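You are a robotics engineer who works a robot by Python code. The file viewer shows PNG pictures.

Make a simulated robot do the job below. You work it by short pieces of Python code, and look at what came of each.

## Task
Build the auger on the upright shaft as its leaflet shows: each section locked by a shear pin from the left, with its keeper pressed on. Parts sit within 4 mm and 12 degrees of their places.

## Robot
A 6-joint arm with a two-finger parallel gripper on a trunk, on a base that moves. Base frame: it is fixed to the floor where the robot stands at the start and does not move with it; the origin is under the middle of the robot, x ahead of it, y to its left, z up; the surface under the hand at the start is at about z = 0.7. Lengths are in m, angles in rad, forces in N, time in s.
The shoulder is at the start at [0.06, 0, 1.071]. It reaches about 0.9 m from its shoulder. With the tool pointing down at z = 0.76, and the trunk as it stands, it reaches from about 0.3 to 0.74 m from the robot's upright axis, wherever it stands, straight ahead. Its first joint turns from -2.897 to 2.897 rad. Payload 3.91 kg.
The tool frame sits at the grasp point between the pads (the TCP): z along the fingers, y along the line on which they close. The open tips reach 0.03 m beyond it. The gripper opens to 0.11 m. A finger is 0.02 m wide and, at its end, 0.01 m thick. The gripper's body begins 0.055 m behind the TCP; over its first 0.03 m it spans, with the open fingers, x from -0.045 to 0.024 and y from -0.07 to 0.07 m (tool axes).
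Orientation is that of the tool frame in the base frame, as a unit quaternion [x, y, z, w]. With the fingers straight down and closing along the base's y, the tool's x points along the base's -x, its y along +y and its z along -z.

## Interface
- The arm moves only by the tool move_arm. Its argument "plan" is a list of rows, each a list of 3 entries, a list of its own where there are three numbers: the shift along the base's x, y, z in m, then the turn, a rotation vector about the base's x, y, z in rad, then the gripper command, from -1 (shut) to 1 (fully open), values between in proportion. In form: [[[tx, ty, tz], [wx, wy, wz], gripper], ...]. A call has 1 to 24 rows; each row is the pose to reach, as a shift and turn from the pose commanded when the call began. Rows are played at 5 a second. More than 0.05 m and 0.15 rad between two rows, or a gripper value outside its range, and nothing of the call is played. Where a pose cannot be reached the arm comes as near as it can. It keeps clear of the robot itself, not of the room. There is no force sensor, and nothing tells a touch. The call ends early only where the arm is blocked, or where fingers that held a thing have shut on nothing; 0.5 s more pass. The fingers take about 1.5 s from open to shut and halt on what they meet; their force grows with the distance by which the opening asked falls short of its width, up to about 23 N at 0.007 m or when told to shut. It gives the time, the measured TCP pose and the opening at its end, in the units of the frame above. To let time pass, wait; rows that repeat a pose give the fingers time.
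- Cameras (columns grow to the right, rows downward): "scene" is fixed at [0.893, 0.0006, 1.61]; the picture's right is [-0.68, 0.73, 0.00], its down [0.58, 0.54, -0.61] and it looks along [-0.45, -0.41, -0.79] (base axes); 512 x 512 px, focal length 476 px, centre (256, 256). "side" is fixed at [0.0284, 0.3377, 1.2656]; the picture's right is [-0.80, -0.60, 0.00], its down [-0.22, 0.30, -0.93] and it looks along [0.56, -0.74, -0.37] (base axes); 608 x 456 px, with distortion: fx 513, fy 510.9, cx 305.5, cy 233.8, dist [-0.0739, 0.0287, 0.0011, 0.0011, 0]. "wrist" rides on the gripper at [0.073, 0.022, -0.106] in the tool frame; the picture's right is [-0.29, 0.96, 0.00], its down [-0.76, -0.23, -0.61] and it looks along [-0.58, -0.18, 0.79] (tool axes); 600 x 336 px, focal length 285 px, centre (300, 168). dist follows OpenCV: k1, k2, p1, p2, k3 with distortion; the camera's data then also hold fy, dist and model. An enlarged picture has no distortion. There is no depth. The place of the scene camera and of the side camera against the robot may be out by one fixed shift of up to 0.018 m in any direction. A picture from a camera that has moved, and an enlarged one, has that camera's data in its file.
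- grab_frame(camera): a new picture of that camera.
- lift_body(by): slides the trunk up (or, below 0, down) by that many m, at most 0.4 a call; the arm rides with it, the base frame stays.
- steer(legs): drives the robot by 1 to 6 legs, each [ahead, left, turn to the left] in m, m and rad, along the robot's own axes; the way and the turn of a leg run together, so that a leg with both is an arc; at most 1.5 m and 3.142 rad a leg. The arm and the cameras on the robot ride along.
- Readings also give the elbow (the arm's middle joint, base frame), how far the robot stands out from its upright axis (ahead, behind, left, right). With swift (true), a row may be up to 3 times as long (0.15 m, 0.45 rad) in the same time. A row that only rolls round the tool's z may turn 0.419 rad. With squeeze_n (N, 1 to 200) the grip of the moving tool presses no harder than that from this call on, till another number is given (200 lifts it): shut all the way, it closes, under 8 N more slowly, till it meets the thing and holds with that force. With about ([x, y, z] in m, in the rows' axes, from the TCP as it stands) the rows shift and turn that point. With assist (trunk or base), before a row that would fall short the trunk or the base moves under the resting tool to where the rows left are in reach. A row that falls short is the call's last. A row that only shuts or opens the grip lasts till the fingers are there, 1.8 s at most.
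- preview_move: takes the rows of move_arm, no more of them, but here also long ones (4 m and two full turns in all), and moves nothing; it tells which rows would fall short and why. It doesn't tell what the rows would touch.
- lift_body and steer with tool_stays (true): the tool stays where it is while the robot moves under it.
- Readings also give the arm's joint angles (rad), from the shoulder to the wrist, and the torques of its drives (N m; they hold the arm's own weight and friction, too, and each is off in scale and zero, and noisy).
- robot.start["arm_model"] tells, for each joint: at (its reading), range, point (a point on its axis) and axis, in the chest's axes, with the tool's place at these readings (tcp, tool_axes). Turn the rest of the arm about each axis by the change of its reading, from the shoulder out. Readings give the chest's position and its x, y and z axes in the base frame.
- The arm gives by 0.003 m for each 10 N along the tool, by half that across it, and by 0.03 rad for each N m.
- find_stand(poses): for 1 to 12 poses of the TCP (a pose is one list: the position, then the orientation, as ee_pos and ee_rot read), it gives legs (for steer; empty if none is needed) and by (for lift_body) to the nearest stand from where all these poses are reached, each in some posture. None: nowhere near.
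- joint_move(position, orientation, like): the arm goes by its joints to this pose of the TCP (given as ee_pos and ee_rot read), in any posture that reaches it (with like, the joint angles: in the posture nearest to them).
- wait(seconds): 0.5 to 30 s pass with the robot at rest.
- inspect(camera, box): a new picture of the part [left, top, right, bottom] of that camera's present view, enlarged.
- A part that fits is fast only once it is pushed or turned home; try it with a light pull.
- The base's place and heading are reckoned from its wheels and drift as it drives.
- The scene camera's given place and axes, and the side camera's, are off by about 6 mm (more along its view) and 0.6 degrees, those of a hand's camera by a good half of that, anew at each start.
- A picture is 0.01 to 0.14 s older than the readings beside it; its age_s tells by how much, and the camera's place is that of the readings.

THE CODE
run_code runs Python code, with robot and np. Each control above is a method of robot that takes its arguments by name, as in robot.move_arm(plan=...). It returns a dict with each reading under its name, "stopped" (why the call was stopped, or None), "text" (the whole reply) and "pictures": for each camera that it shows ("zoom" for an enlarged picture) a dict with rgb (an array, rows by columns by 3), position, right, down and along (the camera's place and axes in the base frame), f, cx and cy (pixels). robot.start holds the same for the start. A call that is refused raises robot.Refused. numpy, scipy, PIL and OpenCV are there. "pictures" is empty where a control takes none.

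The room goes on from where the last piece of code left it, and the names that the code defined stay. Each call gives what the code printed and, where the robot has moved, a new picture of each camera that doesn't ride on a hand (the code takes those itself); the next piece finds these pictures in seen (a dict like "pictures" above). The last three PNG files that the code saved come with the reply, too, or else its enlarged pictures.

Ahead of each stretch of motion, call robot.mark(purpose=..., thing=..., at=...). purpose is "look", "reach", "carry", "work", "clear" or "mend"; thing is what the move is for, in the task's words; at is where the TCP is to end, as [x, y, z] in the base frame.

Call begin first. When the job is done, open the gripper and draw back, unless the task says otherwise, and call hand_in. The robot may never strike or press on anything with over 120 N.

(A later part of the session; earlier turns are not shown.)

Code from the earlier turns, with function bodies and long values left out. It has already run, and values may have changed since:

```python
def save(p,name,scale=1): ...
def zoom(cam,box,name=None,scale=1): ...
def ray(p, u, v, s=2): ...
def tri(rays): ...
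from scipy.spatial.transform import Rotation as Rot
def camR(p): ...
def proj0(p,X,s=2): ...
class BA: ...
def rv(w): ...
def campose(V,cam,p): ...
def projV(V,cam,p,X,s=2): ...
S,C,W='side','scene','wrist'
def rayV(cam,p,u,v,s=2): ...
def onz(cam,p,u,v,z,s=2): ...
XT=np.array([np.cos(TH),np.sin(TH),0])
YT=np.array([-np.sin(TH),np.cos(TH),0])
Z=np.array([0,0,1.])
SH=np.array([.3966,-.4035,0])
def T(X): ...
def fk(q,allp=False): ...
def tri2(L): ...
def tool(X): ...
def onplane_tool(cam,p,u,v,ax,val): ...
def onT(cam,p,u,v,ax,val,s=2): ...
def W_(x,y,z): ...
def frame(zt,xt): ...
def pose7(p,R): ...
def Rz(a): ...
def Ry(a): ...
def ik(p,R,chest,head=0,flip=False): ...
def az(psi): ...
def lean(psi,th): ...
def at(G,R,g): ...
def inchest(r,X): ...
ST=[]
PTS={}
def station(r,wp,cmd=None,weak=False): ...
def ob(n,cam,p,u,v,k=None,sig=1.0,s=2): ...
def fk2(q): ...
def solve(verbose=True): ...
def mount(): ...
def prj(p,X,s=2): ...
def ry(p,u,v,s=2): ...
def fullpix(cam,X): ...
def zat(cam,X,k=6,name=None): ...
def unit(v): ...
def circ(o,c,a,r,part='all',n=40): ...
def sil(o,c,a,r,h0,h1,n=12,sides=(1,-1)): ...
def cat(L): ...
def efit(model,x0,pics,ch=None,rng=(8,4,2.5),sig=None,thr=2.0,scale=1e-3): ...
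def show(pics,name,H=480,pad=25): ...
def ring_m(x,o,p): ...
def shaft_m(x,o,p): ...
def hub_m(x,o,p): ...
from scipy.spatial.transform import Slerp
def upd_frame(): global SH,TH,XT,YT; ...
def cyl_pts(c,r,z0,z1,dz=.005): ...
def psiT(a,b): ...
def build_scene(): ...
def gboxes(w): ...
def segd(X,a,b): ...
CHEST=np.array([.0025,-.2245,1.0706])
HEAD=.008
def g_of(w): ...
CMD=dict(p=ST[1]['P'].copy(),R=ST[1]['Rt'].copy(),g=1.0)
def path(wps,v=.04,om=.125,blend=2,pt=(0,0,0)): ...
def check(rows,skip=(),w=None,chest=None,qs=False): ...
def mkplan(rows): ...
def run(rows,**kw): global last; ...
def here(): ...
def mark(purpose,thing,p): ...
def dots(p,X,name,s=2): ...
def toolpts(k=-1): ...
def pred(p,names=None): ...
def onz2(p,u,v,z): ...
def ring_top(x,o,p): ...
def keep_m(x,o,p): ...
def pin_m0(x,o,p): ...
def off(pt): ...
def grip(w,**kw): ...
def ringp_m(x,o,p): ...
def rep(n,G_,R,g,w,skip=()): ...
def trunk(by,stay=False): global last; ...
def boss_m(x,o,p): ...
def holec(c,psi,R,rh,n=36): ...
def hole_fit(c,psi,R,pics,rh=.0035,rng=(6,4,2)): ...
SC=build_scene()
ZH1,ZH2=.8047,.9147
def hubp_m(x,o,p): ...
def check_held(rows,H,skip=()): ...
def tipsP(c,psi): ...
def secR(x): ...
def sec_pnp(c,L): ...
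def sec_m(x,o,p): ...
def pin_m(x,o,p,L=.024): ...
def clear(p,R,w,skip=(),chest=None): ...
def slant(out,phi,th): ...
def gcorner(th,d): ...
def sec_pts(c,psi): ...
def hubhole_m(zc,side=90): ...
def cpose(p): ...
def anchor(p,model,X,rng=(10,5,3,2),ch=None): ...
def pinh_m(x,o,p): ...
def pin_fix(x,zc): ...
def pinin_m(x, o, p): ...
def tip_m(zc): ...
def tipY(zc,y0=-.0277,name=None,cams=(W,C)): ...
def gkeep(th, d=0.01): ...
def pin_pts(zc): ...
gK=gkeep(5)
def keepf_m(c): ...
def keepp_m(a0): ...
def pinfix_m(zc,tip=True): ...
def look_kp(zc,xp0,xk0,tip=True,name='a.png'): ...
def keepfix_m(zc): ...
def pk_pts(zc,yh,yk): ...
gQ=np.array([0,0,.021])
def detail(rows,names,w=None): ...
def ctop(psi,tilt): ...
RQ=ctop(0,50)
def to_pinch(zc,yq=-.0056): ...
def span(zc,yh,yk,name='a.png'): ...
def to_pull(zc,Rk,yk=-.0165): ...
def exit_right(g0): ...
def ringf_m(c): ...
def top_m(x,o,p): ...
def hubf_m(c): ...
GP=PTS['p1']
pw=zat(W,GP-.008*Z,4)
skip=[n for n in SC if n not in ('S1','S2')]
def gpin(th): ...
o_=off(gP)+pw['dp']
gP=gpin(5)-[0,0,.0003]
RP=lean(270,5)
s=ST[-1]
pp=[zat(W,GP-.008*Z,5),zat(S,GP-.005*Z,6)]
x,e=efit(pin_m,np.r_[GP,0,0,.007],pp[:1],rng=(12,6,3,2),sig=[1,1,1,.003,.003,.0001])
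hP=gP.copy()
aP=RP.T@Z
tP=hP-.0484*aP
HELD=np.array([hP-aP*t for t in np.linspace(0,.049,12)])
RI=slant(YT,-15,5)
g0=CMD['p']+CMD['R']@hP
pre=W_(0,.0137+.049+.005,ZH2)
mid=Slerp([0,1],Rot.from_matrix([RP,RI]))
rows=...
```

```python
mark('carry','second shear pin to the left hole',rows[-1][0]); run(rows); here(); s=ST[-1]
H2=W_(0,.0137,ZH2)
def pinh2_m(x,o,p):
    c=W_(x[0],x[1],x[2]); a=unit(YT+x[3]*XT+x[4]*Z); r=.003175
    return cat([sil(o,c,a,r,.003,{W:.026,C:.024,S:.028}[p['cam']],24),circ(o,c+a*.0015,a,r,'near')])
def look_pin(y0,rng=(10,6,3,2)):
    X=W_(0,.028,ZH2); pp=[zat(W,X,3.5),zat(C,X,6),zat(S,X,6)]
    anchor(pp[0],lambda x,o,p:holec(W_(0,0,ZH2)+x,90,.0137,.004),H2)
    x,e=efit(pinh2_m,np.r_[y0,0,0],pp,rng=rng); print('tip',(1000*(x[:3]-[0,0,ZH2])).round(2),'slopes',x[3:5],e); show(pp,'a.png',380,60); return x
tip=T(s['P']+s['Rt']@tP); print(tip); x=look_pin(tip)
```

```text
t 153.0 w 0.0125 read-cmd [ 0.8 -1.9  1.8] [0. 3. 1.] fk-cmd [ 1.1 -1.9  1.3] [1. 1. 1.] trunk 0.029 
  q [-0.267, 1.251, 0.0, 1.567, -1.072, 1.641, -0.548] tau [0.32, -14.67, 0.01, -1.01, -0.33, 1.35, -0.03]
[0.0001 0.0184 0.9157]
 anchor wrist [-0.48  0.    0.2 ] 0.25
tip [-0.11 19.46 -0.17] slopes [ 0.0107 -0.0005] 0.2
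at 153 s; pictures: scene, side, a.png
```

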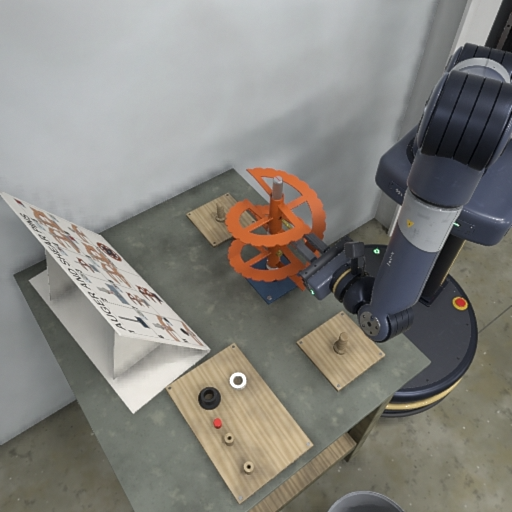

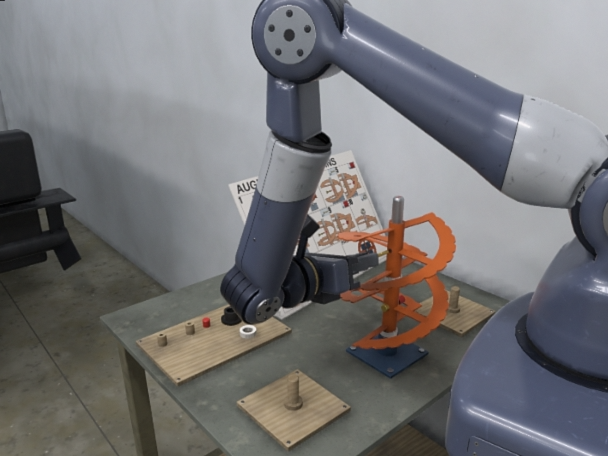

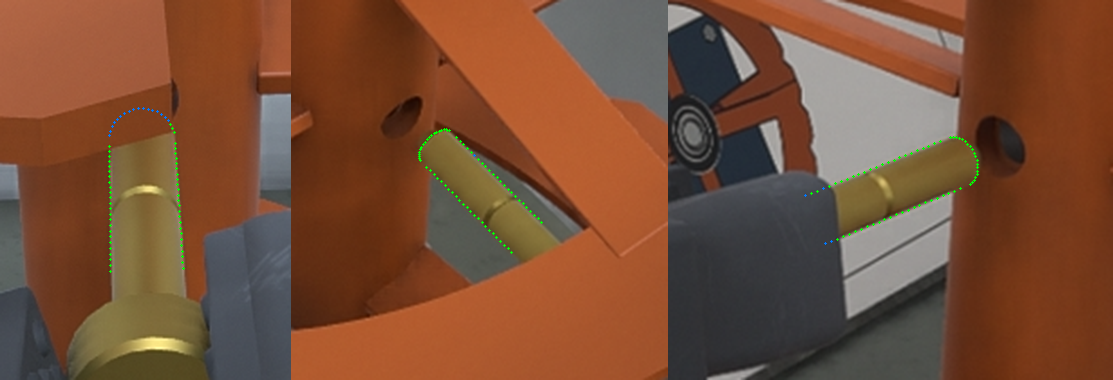

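```python
mark('work','push the second shear pin through hub and shaft',CMD['p']-.048*YT)
t1=CMD['p']+CMD['R']@tP; Rn2=Rz(.005)@CMD['R']
run(path([(t1-.017*YT,Rn2,None,.0035)],pt=tP,blend=1)); here()
X=W_(0,.025,ZH2); pp=[zat(W,X,3.5),zat(C,X,6),zat(S,X,6)]
m=lambda x,o,p: sil(o,W_(x[0],.02,ZH2+x[1]),unit(YT+x[2]*XT+x[3]*Z),.003175,-.004,.014,20)
x,e=efit(m,np.zeros(4),pp[1:],rng=(6,3,2)); print(1000*x,e); show(pp[1:],'a.png',380,70); print(T(ST[-1]['P']+ST[-1]['Rt']@tP))
```

```text
t 154.6 w 0.0125 read-cmd [-0.1 -0.3  0.7] [-1.  3.  2.] fk-cmd [-1.1 -1.4 -0.3] [-0.  3.  1.] trunk 0.029 
  q [-0.234, 1.25, 0.0, 1.6, -1.107, 1.618, -0.527] tau [0.38, -13.71, 0.18, -0.44, 0.08, 1.54, 0.08]
[-0.7955 -0.6128 -1.6077  7.4125] 0.24
[-0.0012  0.0016  0.9151]
at 155 s; pictures: scene, side, a.png
```

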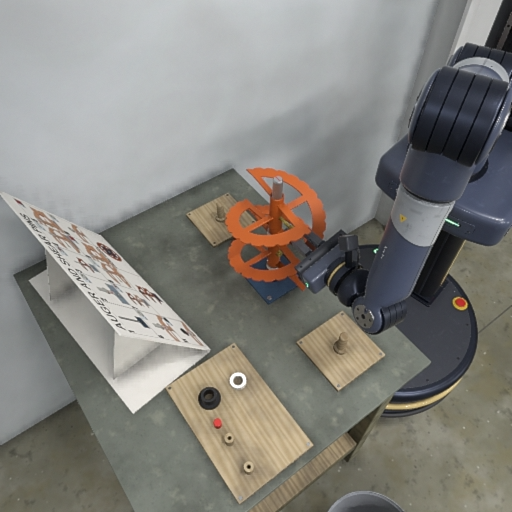

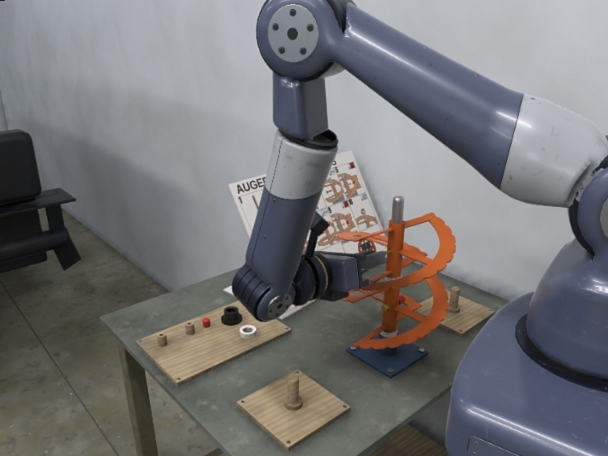

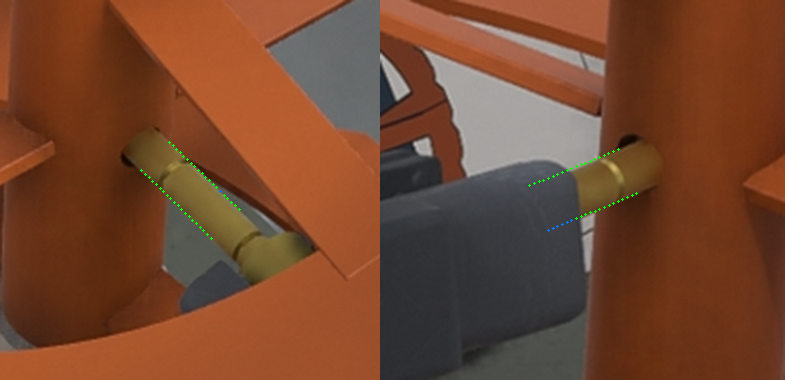

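```python
h0=CMD['p']+CMD['R']@hP+.0007*XT+.0005*Z
rows=path([(h0-.004*YT,Rn2,None,.004),(h0-.024*YT,Rn2,None,.005),(h0-.0318*YT,Rn2,None,.003)],pt=hP,blend=1); check(rows,w=.0125)
run(rows); here()
X=W_(0,-.02,ZH2); pp=[zat(C,X,6),zat(S,X,6)]
x,e=efit(tip_m(ZH2),[-.0285,0,0],pp,rng=(8,4,2)); print(1000*x,e); show(pp,'a.png',420,110)
```

```text
9 rows; clear mm {'shaft': (2.7, 9), 'S1': (25.2, 9), 'hub1': (46.5, 9), 'sp2': (36.4, 9), 'S2': (3.5, 9), 'hub2': (0.2, 9)}
 q min [-0.23  1.24  1.6  -1.17  1.59 -0.53] max [-0.16  1.25  1.64 -1.11  1.62 -0.51] step [0.01 0.   0.01 0.01 0.01 0.  ]
t 156.6 w 0.0125 read-cmd [0.5 0.6 0.4] [-0.  4. -3.] fk-cmd [ 0.1 -0.1 -0.1] [-1.  4. -2.] trunk 0.029 
  q [-0.162, 1.243, 0.0, 1.634, -1.173, 1.59, -0.511] tau [1.13, -14.84, 0.23, -0.14, -0.35, 1.31, 0.1]
[-27.6528   0.4571   0.4187] 0.45
at 157 s; pictures: scene, side, a.png
```

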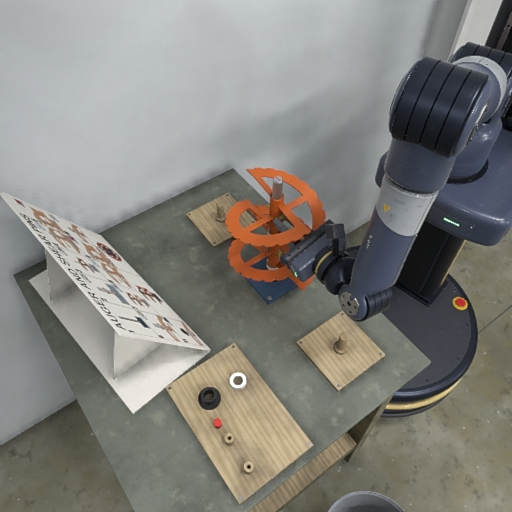

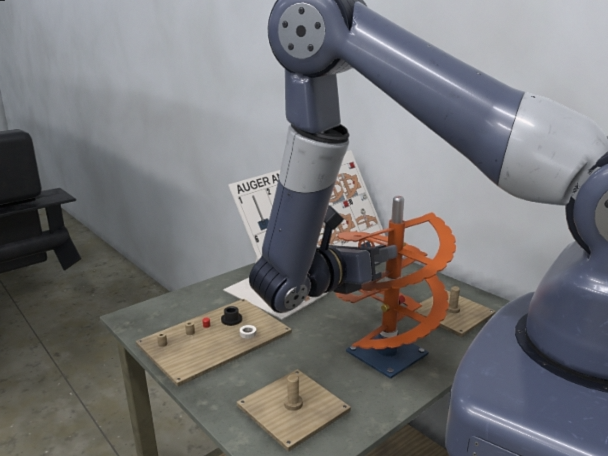

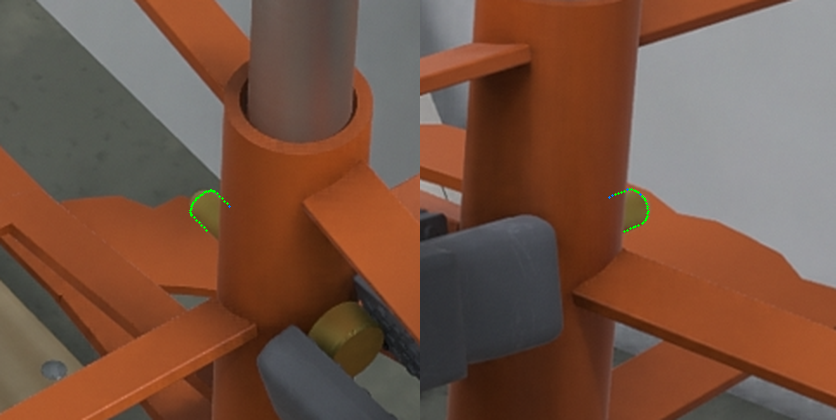

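```python
mark('clear','second shear pin',CMD['p']+.1*YT); grip(.022)
SC['pin2']=pin_pts(ZH2)
K1=PTS['k1'].copy(); pp=[zat(S,K1),zat(C,K1)]; x,e=efit(keep_m,np.r_[K1,.0075,.016],pp,rng=(8,4,2)); print(K1,x,e); K1=x[:3].copy(); K1[2]=.7245
RK=lean(125,5); h0=CMD['p']+CMD['R']@gK; mid=Slerp([0,1],Rot.from_matrix([CMD['R'],RK]))
rows=path([(h0+.02*YT,CMD['R'],None,.012),(h0+.11*YT,CMD['R'],None,.035),(W_(.17,.22,.915),mid(.5).as_matrix(),g_of(.032)),(K1+.10*Z-.015*XT,mid(.95).as_matrix(),None),(K1+.025*Z,RK,None,.028)],om=.14,pt=gK); check(rows)
check([(at(K1,RK,gK),RK,g_of(.032))])
```

```text
t 157.3 w 0.0217 read-cmd [-0.6 -0.8  0.7] [-0.  4. -3.] fk-cmd [ 0.1 -1.9  0.3] [ 1.  3. -4.] trunk 0.029 
  q [-0.157, 1.241, 0.0, 1.635, -1.176, 1.588, -0.511] tau [-0.13, -13.86, 0.08, -0.36, -0.24, 1.23, 0.08]
[ 0.7238 -0.2478  0.7242] [ 0.7241 -0.248   0.7244  0.0075  0.0157] 0.18
29 rows; clear mm {'shaft': (7.3, 1), 'k1': (17.2, 29), 'bush': (14.3, 29), 'holders': (13.6, 29), 'S1': (25.9, 1), 'hub1': (46.2, 1), 'sp2': (36.0, 1), 'S2': (6.8, 1), 'hub2': (3.5, 1), 'pin2': (3.7, 1), 'table': (30.6, 29), 'ik': (-1000.0, 16)}
 q min [-0.37  1.24 -0.08 -1.17  1.09 -0.58] max [ 0.02  1.69  1.63 -0.08  2.25  1.19] step [0.11 0.08 0.21 0.29 0.19 0.57]
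1 rows; clear mm {'ring1': (48.1, 1), 'k1': (7.7, 1), 'bush': (6.1, 1), 'holders': (11.0, 1), 'table': (5.6, 1)}
 q min [ 0.02  1.64  0.38 -0.09  1.08  1.19] max [ 0.02  1.64  0.38 -0.09  1.08  1.19] step
at 157 s; pictures: scene, side, 382_zoom.png, 383_zoom.png
```

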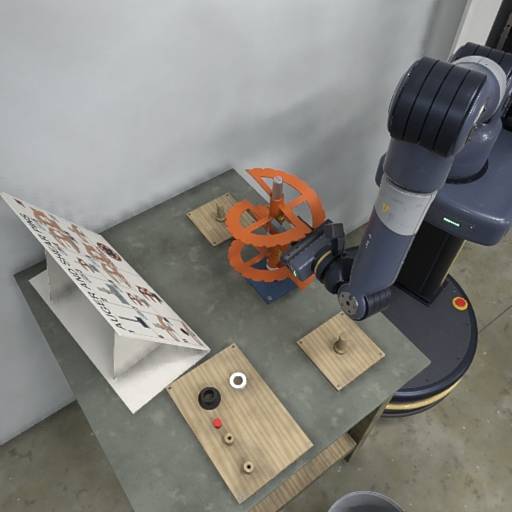

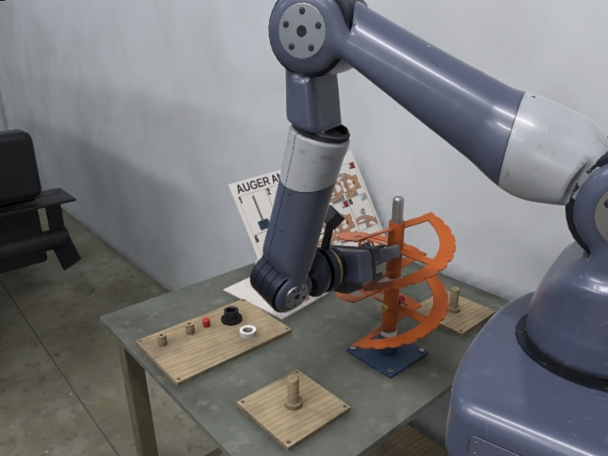

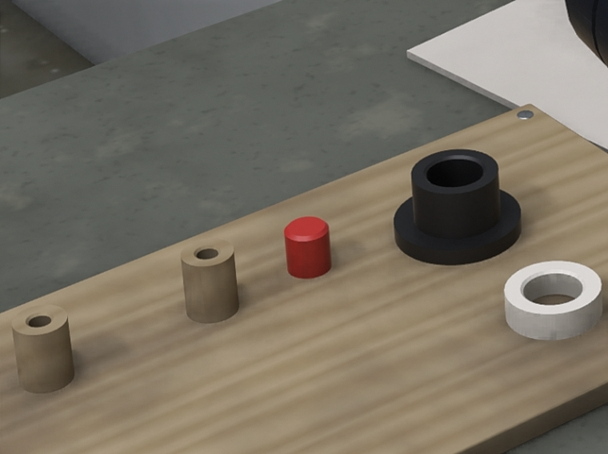

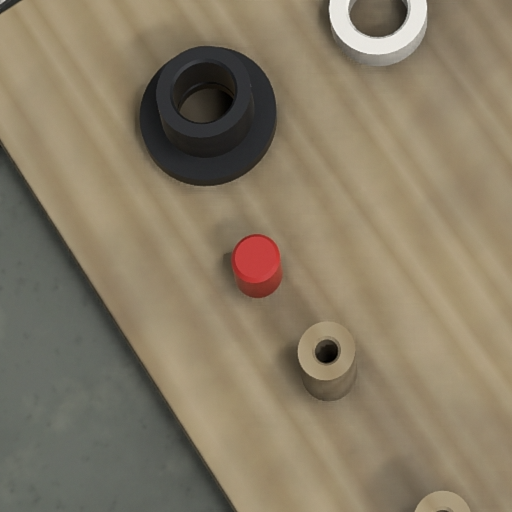

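```python
RK=lean(112,5); Rv=rv(-np.radians(30)*XT)@lean(205,0); print(T(SH-Rv[:,2]))
rows=path([(h0+.02*YT,CMD['R'],None,.012),(h0+.11*YT,CMD['R'],None,.035),(W_(.14,.215,.90),Rv,g_of(.032)),(K1+.08*Z-.015*XT,lean(118,5),None),(K1+.025*Z,RK,None,.028)],om=.145,pt=gK); check(rows)
check([(at(K1,RK,gK),RK,g_of(.032))])
Qs=[ik(p,R,CHEST,HEAD) for p,R,g in rows]; assert all(q is not None and q[3]>.15 and q[5]<1.98 for q in Qs)
mark('reach','second keeper',at(K1,RK,gK)); run(rows); here()
pw=zat(W,K1,4); anchor(pw,keepf_m(K1),K1,(14,8,4,2)); show([pw],'a.png',350,90); print(off(gK),off(gK)+pw['dp'])
```

```text
[0.    0.5   0.866]
31 rows; clear mm {'shaft': (7.3, 1), 'k1': (17.2, 31), 'bush': (17.8, 31), 'holders': (17.5, 31), 'S1': (25.9, 1), 'hub1': (46.2, 1), 'sp2': (36.0, 1), 'S2': (6.7, 1), 'hub2': (3.5, 1), 'pin2': (3.7, 1), 'table': (30.6, 31)}
 q min [-0.38  1.08  0.4  -1.17  1.09 -0.57] max [ 0.02  1.6   1.63 -0.09  1.71  1.42] step [0.07 0.07 0.08 0.06 0.08 0.11]
1 rows; clear mm {'ring1': (47.7, 1), 'k1': (7.8, 1), 'bush': (8.9, 1), 'holders': (15.1, 1), 'table': (5.6, 1)}
 q min [ 0.02  1.66  0.34 -0.09  1.13  1.42] max [ 0.02  1.66  0.34 -0.09  1.13  1.42] step 
t 164.5 w 0.0308 read-cmd [-1.7  0.2 -0.3] [-2. -2.  2.] fk-cmd [-1.1 -1.1  0. ] [-2. -2. -0.] trunk 0.029 
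  q [0.016, 1.592, 0.0, 0.414, -0.098, 1.119, 1.421] tau [0.04, -19.26, 0.21, -6.43, -0.02, 0.1, 0.05]
 anchor wrist [-0.39 -0.16  0.1 ] 0.35
[-0.0013  0.0001 -0.0008] [-0.0009  0.0003 -0.0009]
at 164 s; pictures: scene, side, a.png
```

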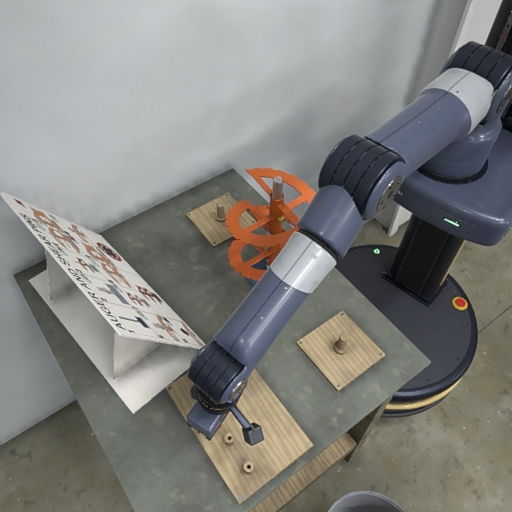

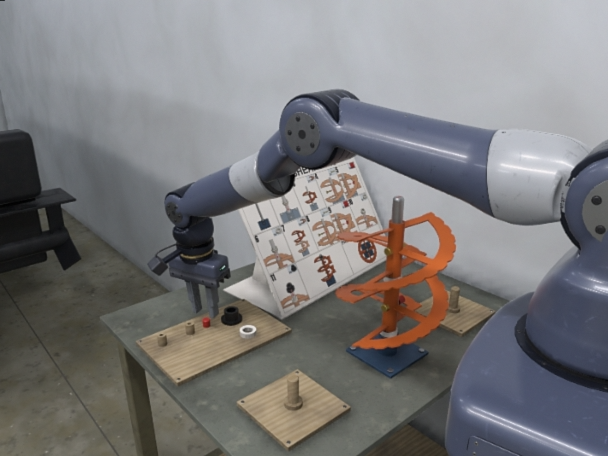

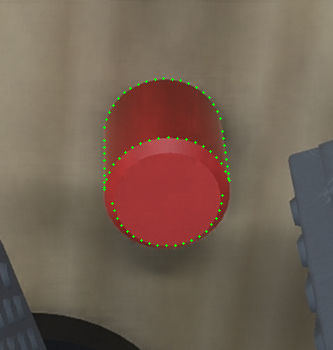

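```python
run(path([(K1-[-.0009,0,-.0003],RK,None,.014)],pt=gK)); grip(0); here(); s=ST[-1]
m,ax=keepp_m(Z); pp=[zat(W,K1,4)]
x,e=efit(m,np.r_[K1,0,0],pp,rng=(14,8,4,2)); print(x,e,s['Rt'].T@(x[:3]-s['P'])); show(pp,'a.png',300,70)
SC.pop('k1',None); aK=RK.T@Z; hK=gK+[.0004,0,0]; mK=hK-.016*aK; HELD=np.array([hK-aK*t+.0075*np.array([np.cos(a),np.sin(a),0]) for t in (0,.016) for a in np.linspace(0,6.28,10)])
X=W_(0,-.01,ZH2); pp=[zat(C,X,6),zat(S,X,6)]
xp,e=efit(pinfix_m(ZH2),[0,.0142,0,0,0],pp[1:],rng=(6,3,2),sig=[1e-4,1,1e-4,.003,.003]); print('pin',1000*xp,e)
RKI=slant(-YT,0,5); pre=W_(0,-.0285-.016-.007,ZH2-.0012); g0=CMD['p']+CMD['R']@hK
rows=path([(g0+.06*Z,RK,None,.03),(W_(.2,.15,.97),lean(112,0),None,.045),(W_(.12,.03,1.06),ctop(280,22),None,.045),(W_(.068,-.05,1.03),ctop(270,58),None),(pre+.045*XT+.03*Z,ctop(268,79),None,.03),(pre+.018*XT+.002*Z,RKI,None,.018),(pre,RKI,None,.011)],om=.14,pt=hK)
check(rows,w=.014); check_held(rows,HELD)
```

```text
t 165.8 w 0.0308 read-cmd [-1.   0.5 -0.6] [-2. -2.  2.] fk-cmd [0.2 0.1 0.4] [-3. -3.  1.] trunk 0.029 
  q [0.014, 1.665, 0.0, 0.333, -0.098, 1.126, 1.421] tau [-0.43, -20.05, 0.1, -6.39, -0.08, -0.06, 0.11]
t 166.5 w 0.0142 read-cmd [-0.8  0.1 -0.5] [-2.  1.  2.] fk-cmd [-0.1 -1.2 -0. ] [-3. -1.  1.] trunk 0.029 
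  q [0.016, 1.667, 0.0, 0.33, -0.098, 1.129, 1.419] tau [-0.12, -19.67, 0.15, -6.24, -0.04, 0.01, 0.06]
[ 0.7244 -0.2473  0.7257  0.0089  0.0004] 0.47 [0.0002 0.0002 0.0193]
pin [ -0.0029  14.0904  -0.375  -16.1951   5.7996] 0.12
24 rows; clear mm {'shaft': (31.7, 21), 'bush': (15.7, 1), 'holders': (15.9, 1), 'S1': (41.4, 24), 'sp2': (46.5, 24), 'S2': (11.6, 20), 'hub2': (27.5, 21), 'pin2': (12.6, 22), 'table': (14.2, 1), 'wall': (27.9, 23)}
 q min [ 0.02  0.74  0.35 -0.09  1.08  0.45] max [1.02 1.64 1.21 0.88 1.94 1.42] step [0.11 0.13 0.15 0.1  0.09 0.08]
 held {'shaft': (25.5, 23), 'bush': (24.0, 1), 'holders': (20.9, 1), 'sp2': (46.5, 24), 'S2': (28.4, 23), 'hub2': (21.5, 23), 'pin2': (6.4, 23)}
at 167 s; pictures: scene, side, a.png
```

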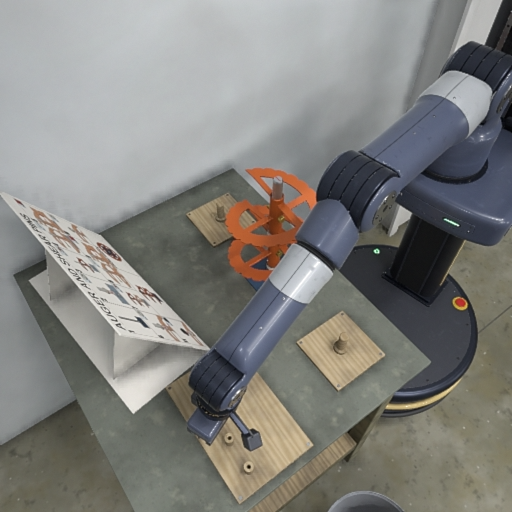

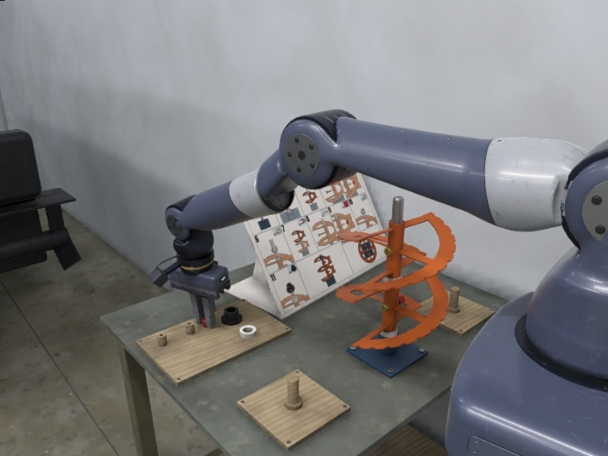

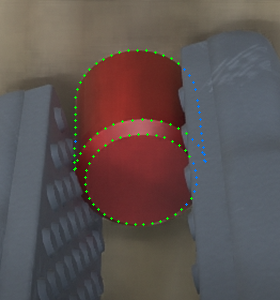

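```python
mark('carry','second keeper to the tip of the shear pin',rows[-1][0]); run(rows); here(); s=ST[-1]
k0=T(s['P']+s['Rt']@mK)-[0,0,ZH2]; print(k0)
xp,xk=look_kp(ZH2,xp,np.r_[k0,0,0])
```

```text
t 172.2 w 0.0141 read-cmd [ 0.5 -1.9 -0.7] [1. 3. 1.] fk-cmd [ 0.8 -1.  -1.2] [-1.  4.  3.] trunk 0.029 
  q [1.016, 1.377, 0.0, 1.129, 0.824, 1.936, 0.456] tau [-0.18, -16.22, 0.03, -2.62, 0.45, 1.22, -0.01]
[ 0.     -0.0365 -0.0019]
 pin [ 0.2 13.9 -0.5 -6.7  3.4] 0.19 tip [  0.4 -27.9  -0.7] 
 keeper [  0.3 -37.3  -3.4   0.9  -8.2] 0.22 engaged -9.4
at 172 s; pictures: scene, side, a.png
```

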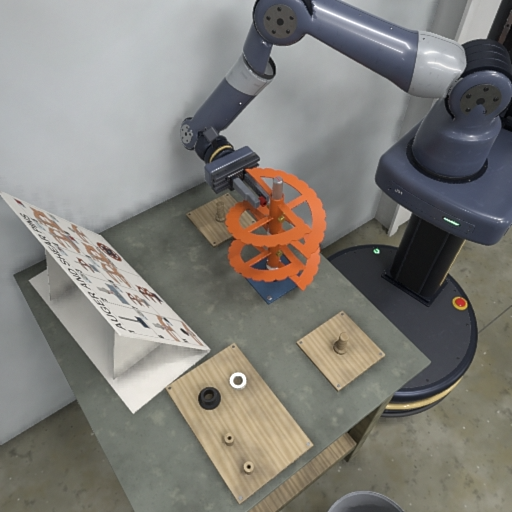

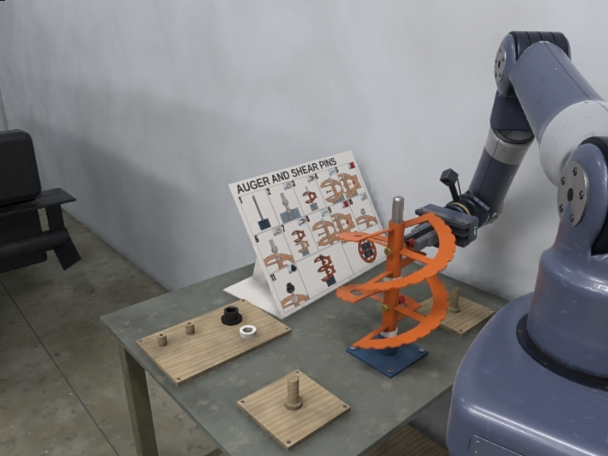

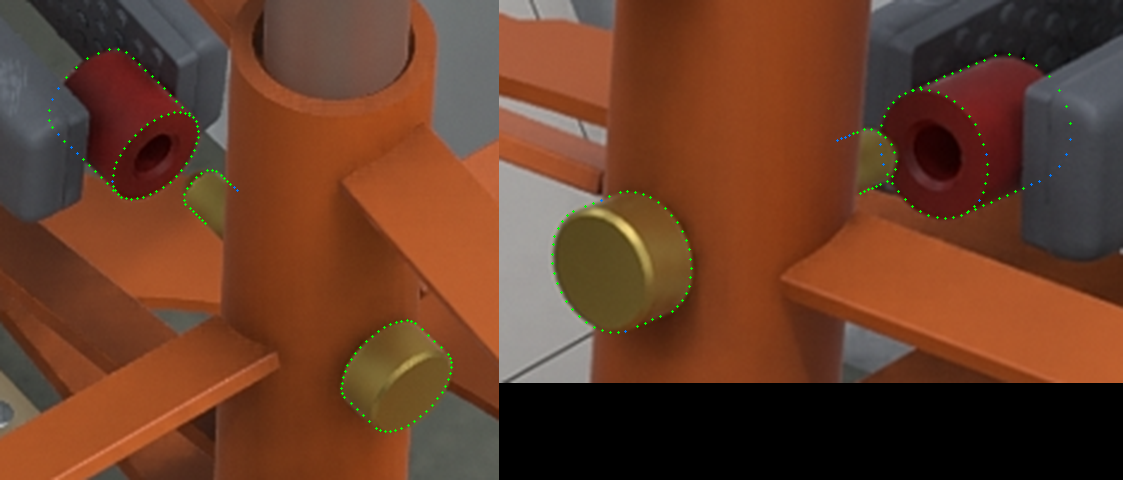

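```python
Rn=CMD['R'].copy(); m0=CMD['p']+CMD['R']@mK+.0025*Z
mark('work','slide the second keeper onto the shear pin',CMD['p']+.02*YT)
run(path([(m0+.007*YT,Rn,None,.0035)],pt=mK,blend=1))
xp,xk=look_kp(ZH2,xp,[.0003,-.0303,-.0007,0,0])
```

```text
t 173.1 w 0.0141 read-cmd [-0.9 -1.4 -0.6] [-1.  4.  3.] fk-cmd [ 0.3 -0.5 -0.5] [-1.  4.  3.] trunk 0.029 
  q [1.007, 1.361, 0.0, 1.159, 0.829, 1.923, 0.449] tau [-0.18, -16.76, -0.09, -2.53, 0.37, 1.2, 0.02]
 pin [ 0.2 13.9 -0.5 -8.1  3.1] 0.2 tip [  0.5 -27.9  -0.7] 
 keeper [ -0.4 -29.7  -0.6  -6.7  -1.9] 0.19 engaged -1.8
at 173 s; pictures: scene, side, a.png
```

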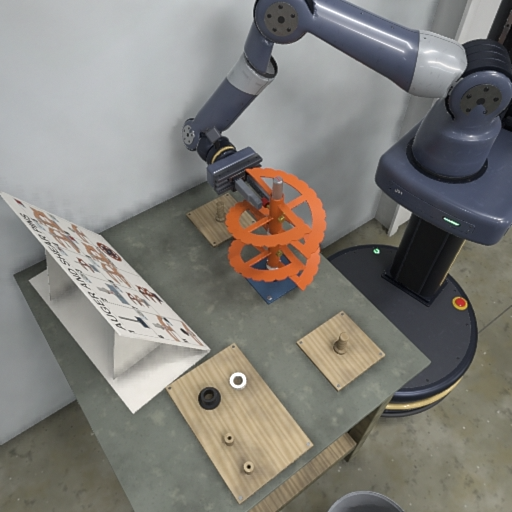

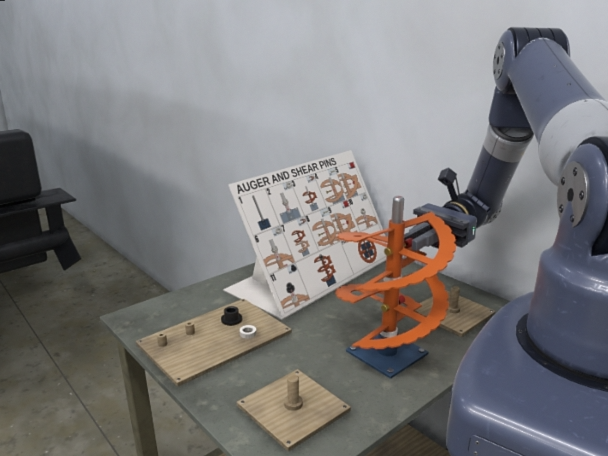

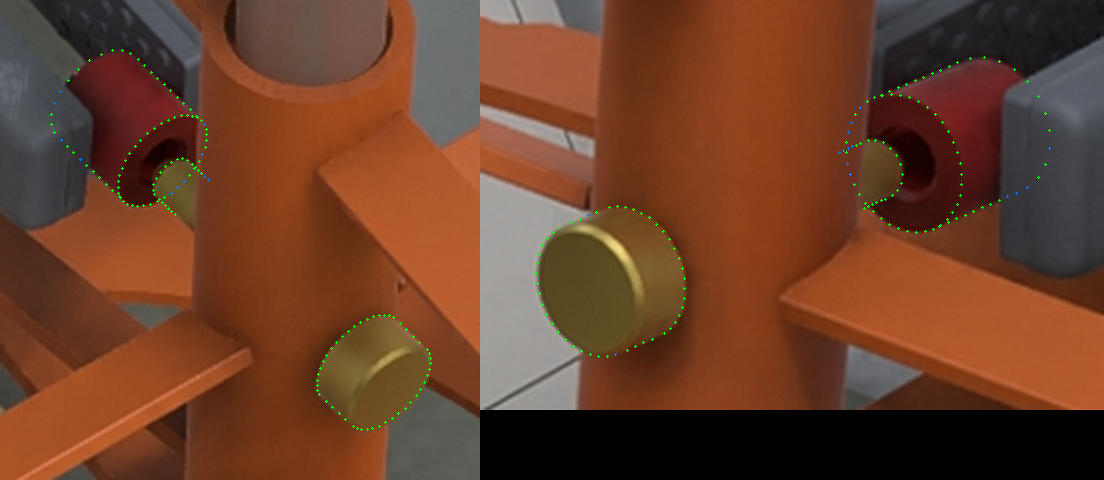

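```python
m0=CMD['p']+CMD['R']@mK+.0007*XT
run(path([(m0+.0012*YT,Rn,None,.0012),(m0+.0125*YT,Rn,None,.0028)],pt=mK,blend=1))
xp,xk=look_kp(ZH2,xp+[0,.0005,0,0,0],[.0003,-.0172,-.0005,0,0],False); here(); print(off(gQ))
```

```text
t 174.5 w 0.0141 read-cmd [-0.3 -1.2  0.9] [0. 4. 2.] fk-cmd [ 0.8 -0.5 -0.3] [-2.  4.  4.] trunk 0.029 
  q [0.988, 1.349, 0.0, 1.194, 0.84, 1.899, 0.438] tau [-0.32, -15.87, 0.18, -2.57, 0.39, 1.2, -0.02]
 pin [-0.1 14.3 -0.8 -6.3  2.4] 0.2 tip [  0.2 -27.5  -0.9] 
 keeper [  1.1 -16.7   0.9   8.9  41.9] 0.34 engaged 10.8
[-0.0007 -0.0005 -0.0002]
at 174 s; pictures: scene, side, a.png
```

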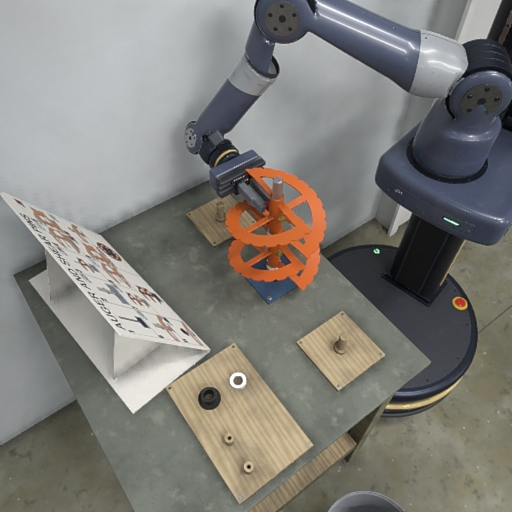

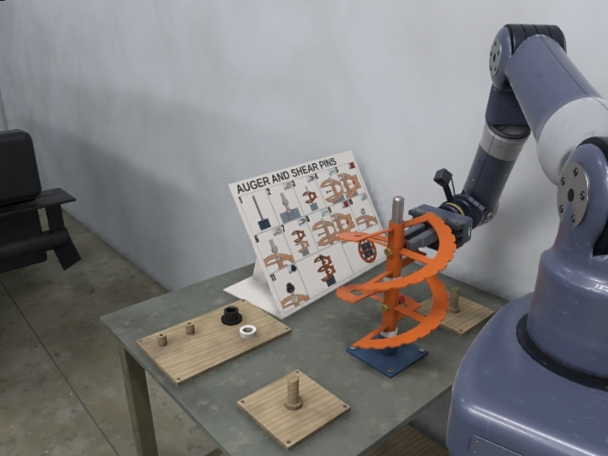

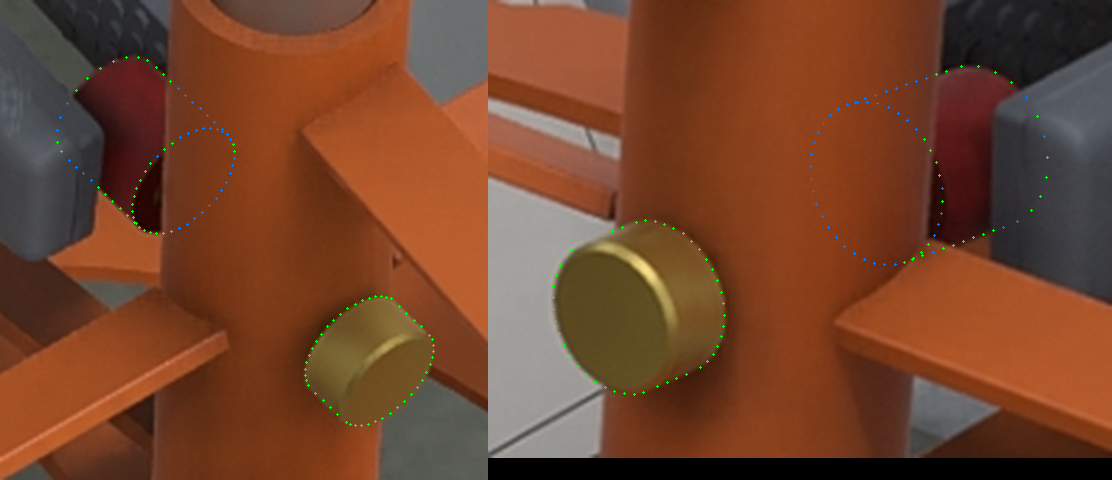

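```python
SC['pin2']=pk_pts(ZH2,xp[1],xk[1]); pK2=CMD['p'].copy()
mark('clear','second keeper',CMD['p']); grip(.024)
Q,rows=to_pinch(ZH2+.001,-.0058); check(rows); check([(at(Q-t*RQ[:,2],RQ,gQ),RQ,g_of(.068)) for t in np.linspace(0,.04,5)])
Qs=[ik(p,R,CHEST,HEAD) for p,R,g in rows]; assert all(q is not None and q[5]<2.0 for q in Qs)
mark('reach','second keeper and the head of its shear pin',at(Q,RQ,gQ))
run(rows); here(); print(off(gQ)); x=span(ZH2,.0143,-.017); zat(W,W_(0,-.005,ZH2),2.4,'b.png')
```

```text
t 175.0 w 0.0237 read-cmd [-0.4 -1.1  1.3] [0. 4. 4.] fk-cmd [ 0.7 -0.3  0.8] [0. 3. 4.] trunk 0.029 
  q [0.988, 1.347, 0.0, 1.196, 0.841, 1.901, 0.438] tau [-0.22, -16.36, 0.26, -2.54, 0.38, 1.27, 0.01]
23 rows; clear mm {'shaft': (17.6, 1), 'S1': (31.9, 1), 'sp2': (42.1, 1), 'S2': (7.6, 5), 'hub2': (13.4, 1), 'pin2': (3.9, 2), 'wall': (27.8, 4)}
 q min [ 0.4   1.08  0.86 -0.15  1.81 -0.17] max [1.01 1.36 1.19 0.86 1.98 0.57] step [0.04 0.06 0.06 0.08 0.05 0.09]
5 rows; clear mm {'shaft': (18.9, 1), 'hub1': (48.9, 1), 'sp2': (38.7, 1), 'S2': (9.9, 2), 'hub2': (14.8, 3), 'pin2': (6.9, 1)}
 q min [ 0.4   1.12  1.04 -0.16  1.71 -0.16] max [ 0.41  1.13  1.17 -0.15  1.83 -0.15] step [0.   0.   0.03 0.   0.03 0.  ]
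t 180.0 w 0.0659 read-cmd [-0.9 -1.3 -0.4] [ 3. -1. -3.] fk-cmd [-0.9 -1.7 -0.1] [ 1. -3. -2.] trunk 0.029 
  q [0.405, 1.131, 0.0, 1.061, -0.152, 1.808, -0.164] tau [-0.64, -16.58, 0.06, -4.2, -0.01, 1.01, 0.08]
[-0.0018 -0.0015 -0.0002]
 head 12.36 mouth -17.7 between 30.05 0.31
at 180 s; pictures: scene, side, a.png, b.png
```

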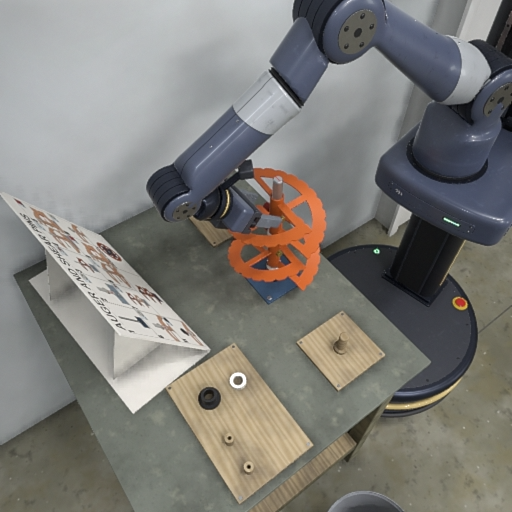

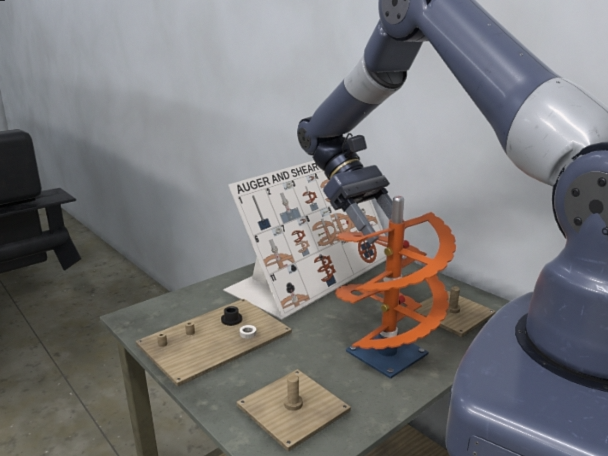

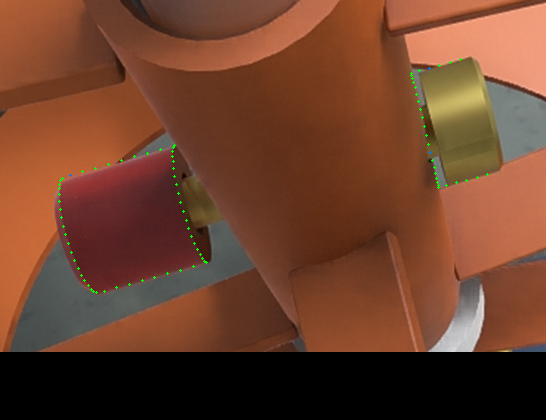

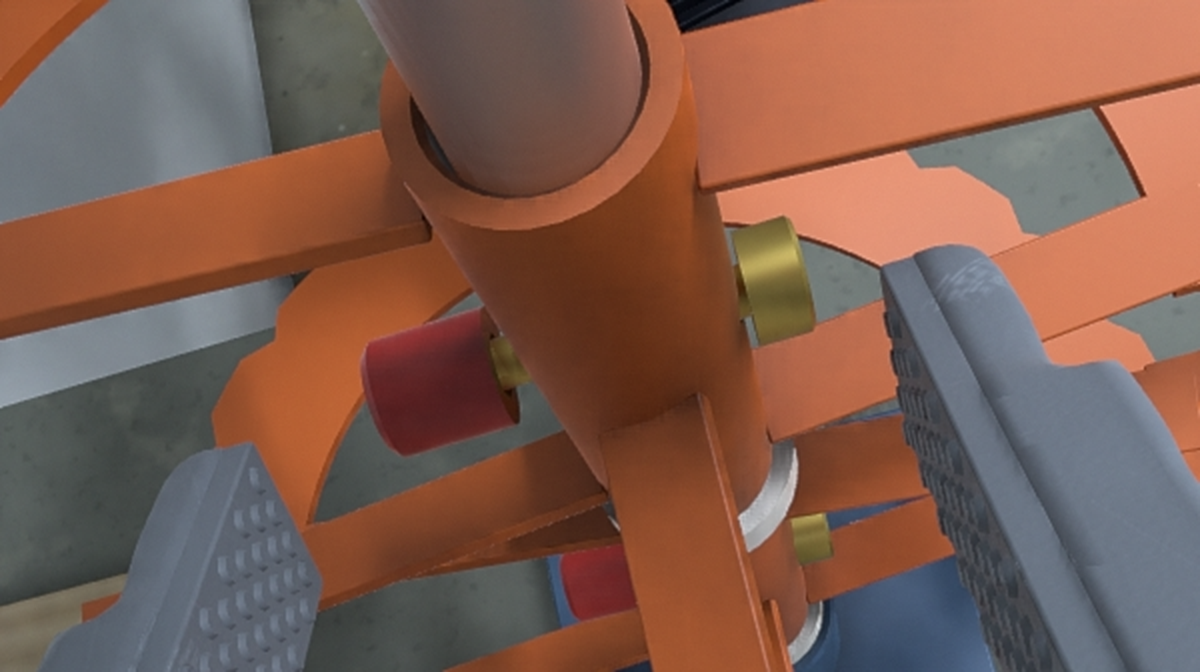

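```python
run(path([(Q+.001*XT+.0013*YT,RQ,None,.012)],pt=gQ))
mark('work','press the second keeper onto the shear pin',CMD['p'])
grip(0); here(); x=span(ZH2,.0142,-.0156,'a.png')
```

```text
t 181.5 w 0.0659 read-cmd [-0.5 -0.1  0.4] [ 3. -1. -3.] fk-cmd [-0.4 -0.1  0.4] [ 1. -1.  1.] trunk 0.029 
  q [0.408, 1.122, 0.0, 1.173, -0.154, 1.707, -0.152] tau [-0.04, -16.49, 0.14, -3.83, -0.08, 0.99, 0.05]
t 186.6 w 0.0518 read-cmd [-0.4 -1.8  1.3] [-2.  5.  0.] fk-cmd [-0.1 -0.4  0.7] [-1.  3. -1.] trunk 0.029 
  q [0.408, 1.124, 0.0, 1.169, -0.155, 1.712, -0.15] tau [0.0, -15.3, 0.17, -3.8, -0.06, 0.67, 0.01]
 head 13.53 mouth -16.48 between 30.0 0.53
at 187 s; pictures: scene, side, a.png
```

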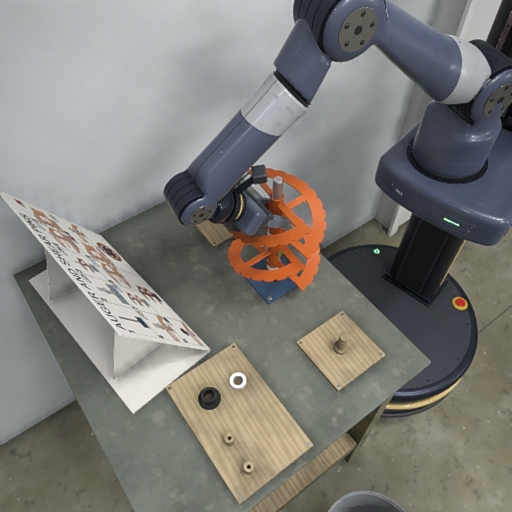

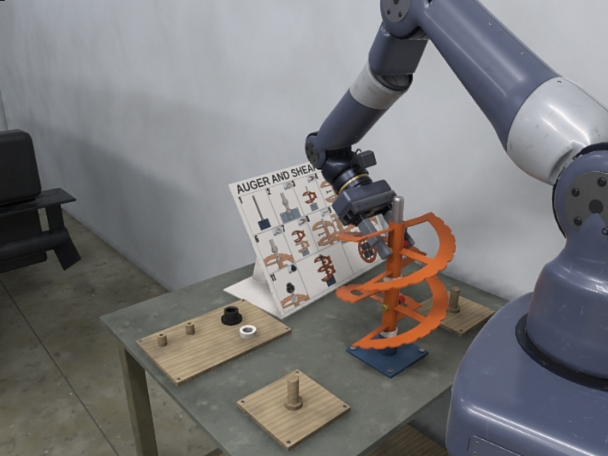

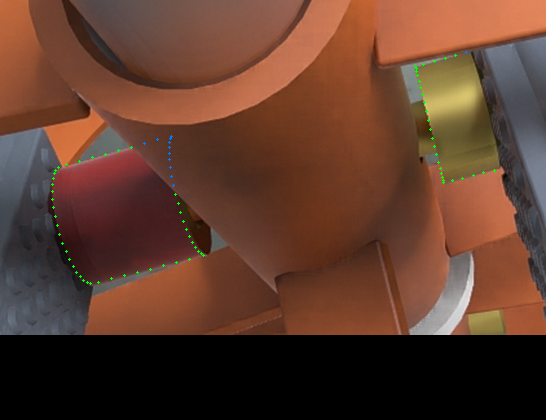

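```python
mark('clear','second keeper',CMD['p']); grip(.066); here(); x=span(ZH2,.0138,-.016,'c.png')
SC['pin2']=pk_pts(ZH2,.0142,-.0156)
rows=to_pull(ZH2+.0015,Rn); check(rows)
mark('reach','second keeper, to try it',rows[-1][0]); run(rows); here(); d=T(ST[-1]['P']+ST[-1]['Rt']@mK)-[0,0,ZH2]; print(d); assert abs(d[0])<.003 and abs(d[2])<.004
mark('work','try the second keeper with a light pull',CMD['p']-.0035*YT)
grip(0)
xp,xk=look_kp(ZH2,np.r_[0,.0143,-.0005,0,.005],np.r_[0,-.0155,0,0,0],False)
p0=CMD['p'].copy(); run([(p0-.002*YT,Rn,-1),(p0-.0037*YT,Rn,-1)])
xp,xk=look_kp(ZH2,np.r_[0,.0133,-.0003,0,.005],np.r_[0,-.017,0,0,0],False,'b.png')
```

```text
t 188.3 w 0.0658 read-cmd [ 0.1 -1.9  1.2] [-2.  5.  0.] fk-cmd [-0.3 -0.3  0.3] [ 0.  5. -1.] trunk 0.029 
  q [0.408, 1.126, 0.0, 1.168, -0.155, 1.714, -0.15] tau [0.31, -16.17, 0.14, -3.85, -0.13, 0.94, -0.02]
 head 11.9 mouth -17.25 between 29.16 0.57
23 rows; clear mm {'shaft': (16.1, 23), 'S1': (29.4, 23), 'sp2': (40.1, 23), 'S2': (8.9, 23), 'hub2': (12.1, 23), 'pin2': (5.5, 23), 'wall': (27.4, 19)}
 q min [ 0.4   1.08  0.86 -0.15  1.72 -0.16] max [1.01 1.37 1.2  0.86 1.98 0.57] step [0.05 0.06 0.09 0.09 0.07 0.09]
t 193.2 w 0.0256 read-cmd [0.2 0.4 1. ] [-0. -2.  0.] fk-cmd [-0.1 -0.6  0.9] [-1. -4. -2.] trunk 0.029 
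  q [0.993, 1.349, 0.0, 1.199, 0.841, 1.897, 0.428] tau [-0.1, -16.36, 0.04, -2.38, 0.37, 1.22, 0.1]
[-0.0005 -0.0163  0.0005]
t 194.0 w 0.0138 read-cmd [-0.   0.5  0.5] [ 3. -1. -1.] fk-cmd [-0.5 -0.2  0.1] [ 0. -2. -1.] trunk 0.029 
  q [0.993, 1.351, 0.0, 1.199, 0.84, 1.897, 0.428] tau [-0.21, -16.14, 0.08, -2.5, 0.37, 1.29, 0.05]
 pin [-0.3 15.  -0.6 19.8 19.8] 0.19 tip [ -1.1 -26.8  -1.4] 
 keeper [  0.3 -14.3   0.9  64.2 103.3] 0.43 engaged 12.5
t 194.7 w 0.0137 read-cmd [-1.1  2.   0.4] [ 3. -1. -1.] fk-cmd [ 0.4  1.2 -0.3] [ 3. -1. -0.] trunk 0.029 
  q [0.995, 1.356, 0.0, 1.189, 0.84, 1.904, 0.433] tau [1.65, -16.25, 0.22, -3.2, 0.31, 0.99, 0.01]
 pin [-0.1 12.9 -0.1 20.2  6.1] 0.35 tip [ -0.9 -28.9  -0.4] 
 keeper [ -0.1 -16.7   0.2   2.9  29.9] 0.36 engaged 12.2
at 195 s; pictures: scene, side, c.png, a.png, b.png
```

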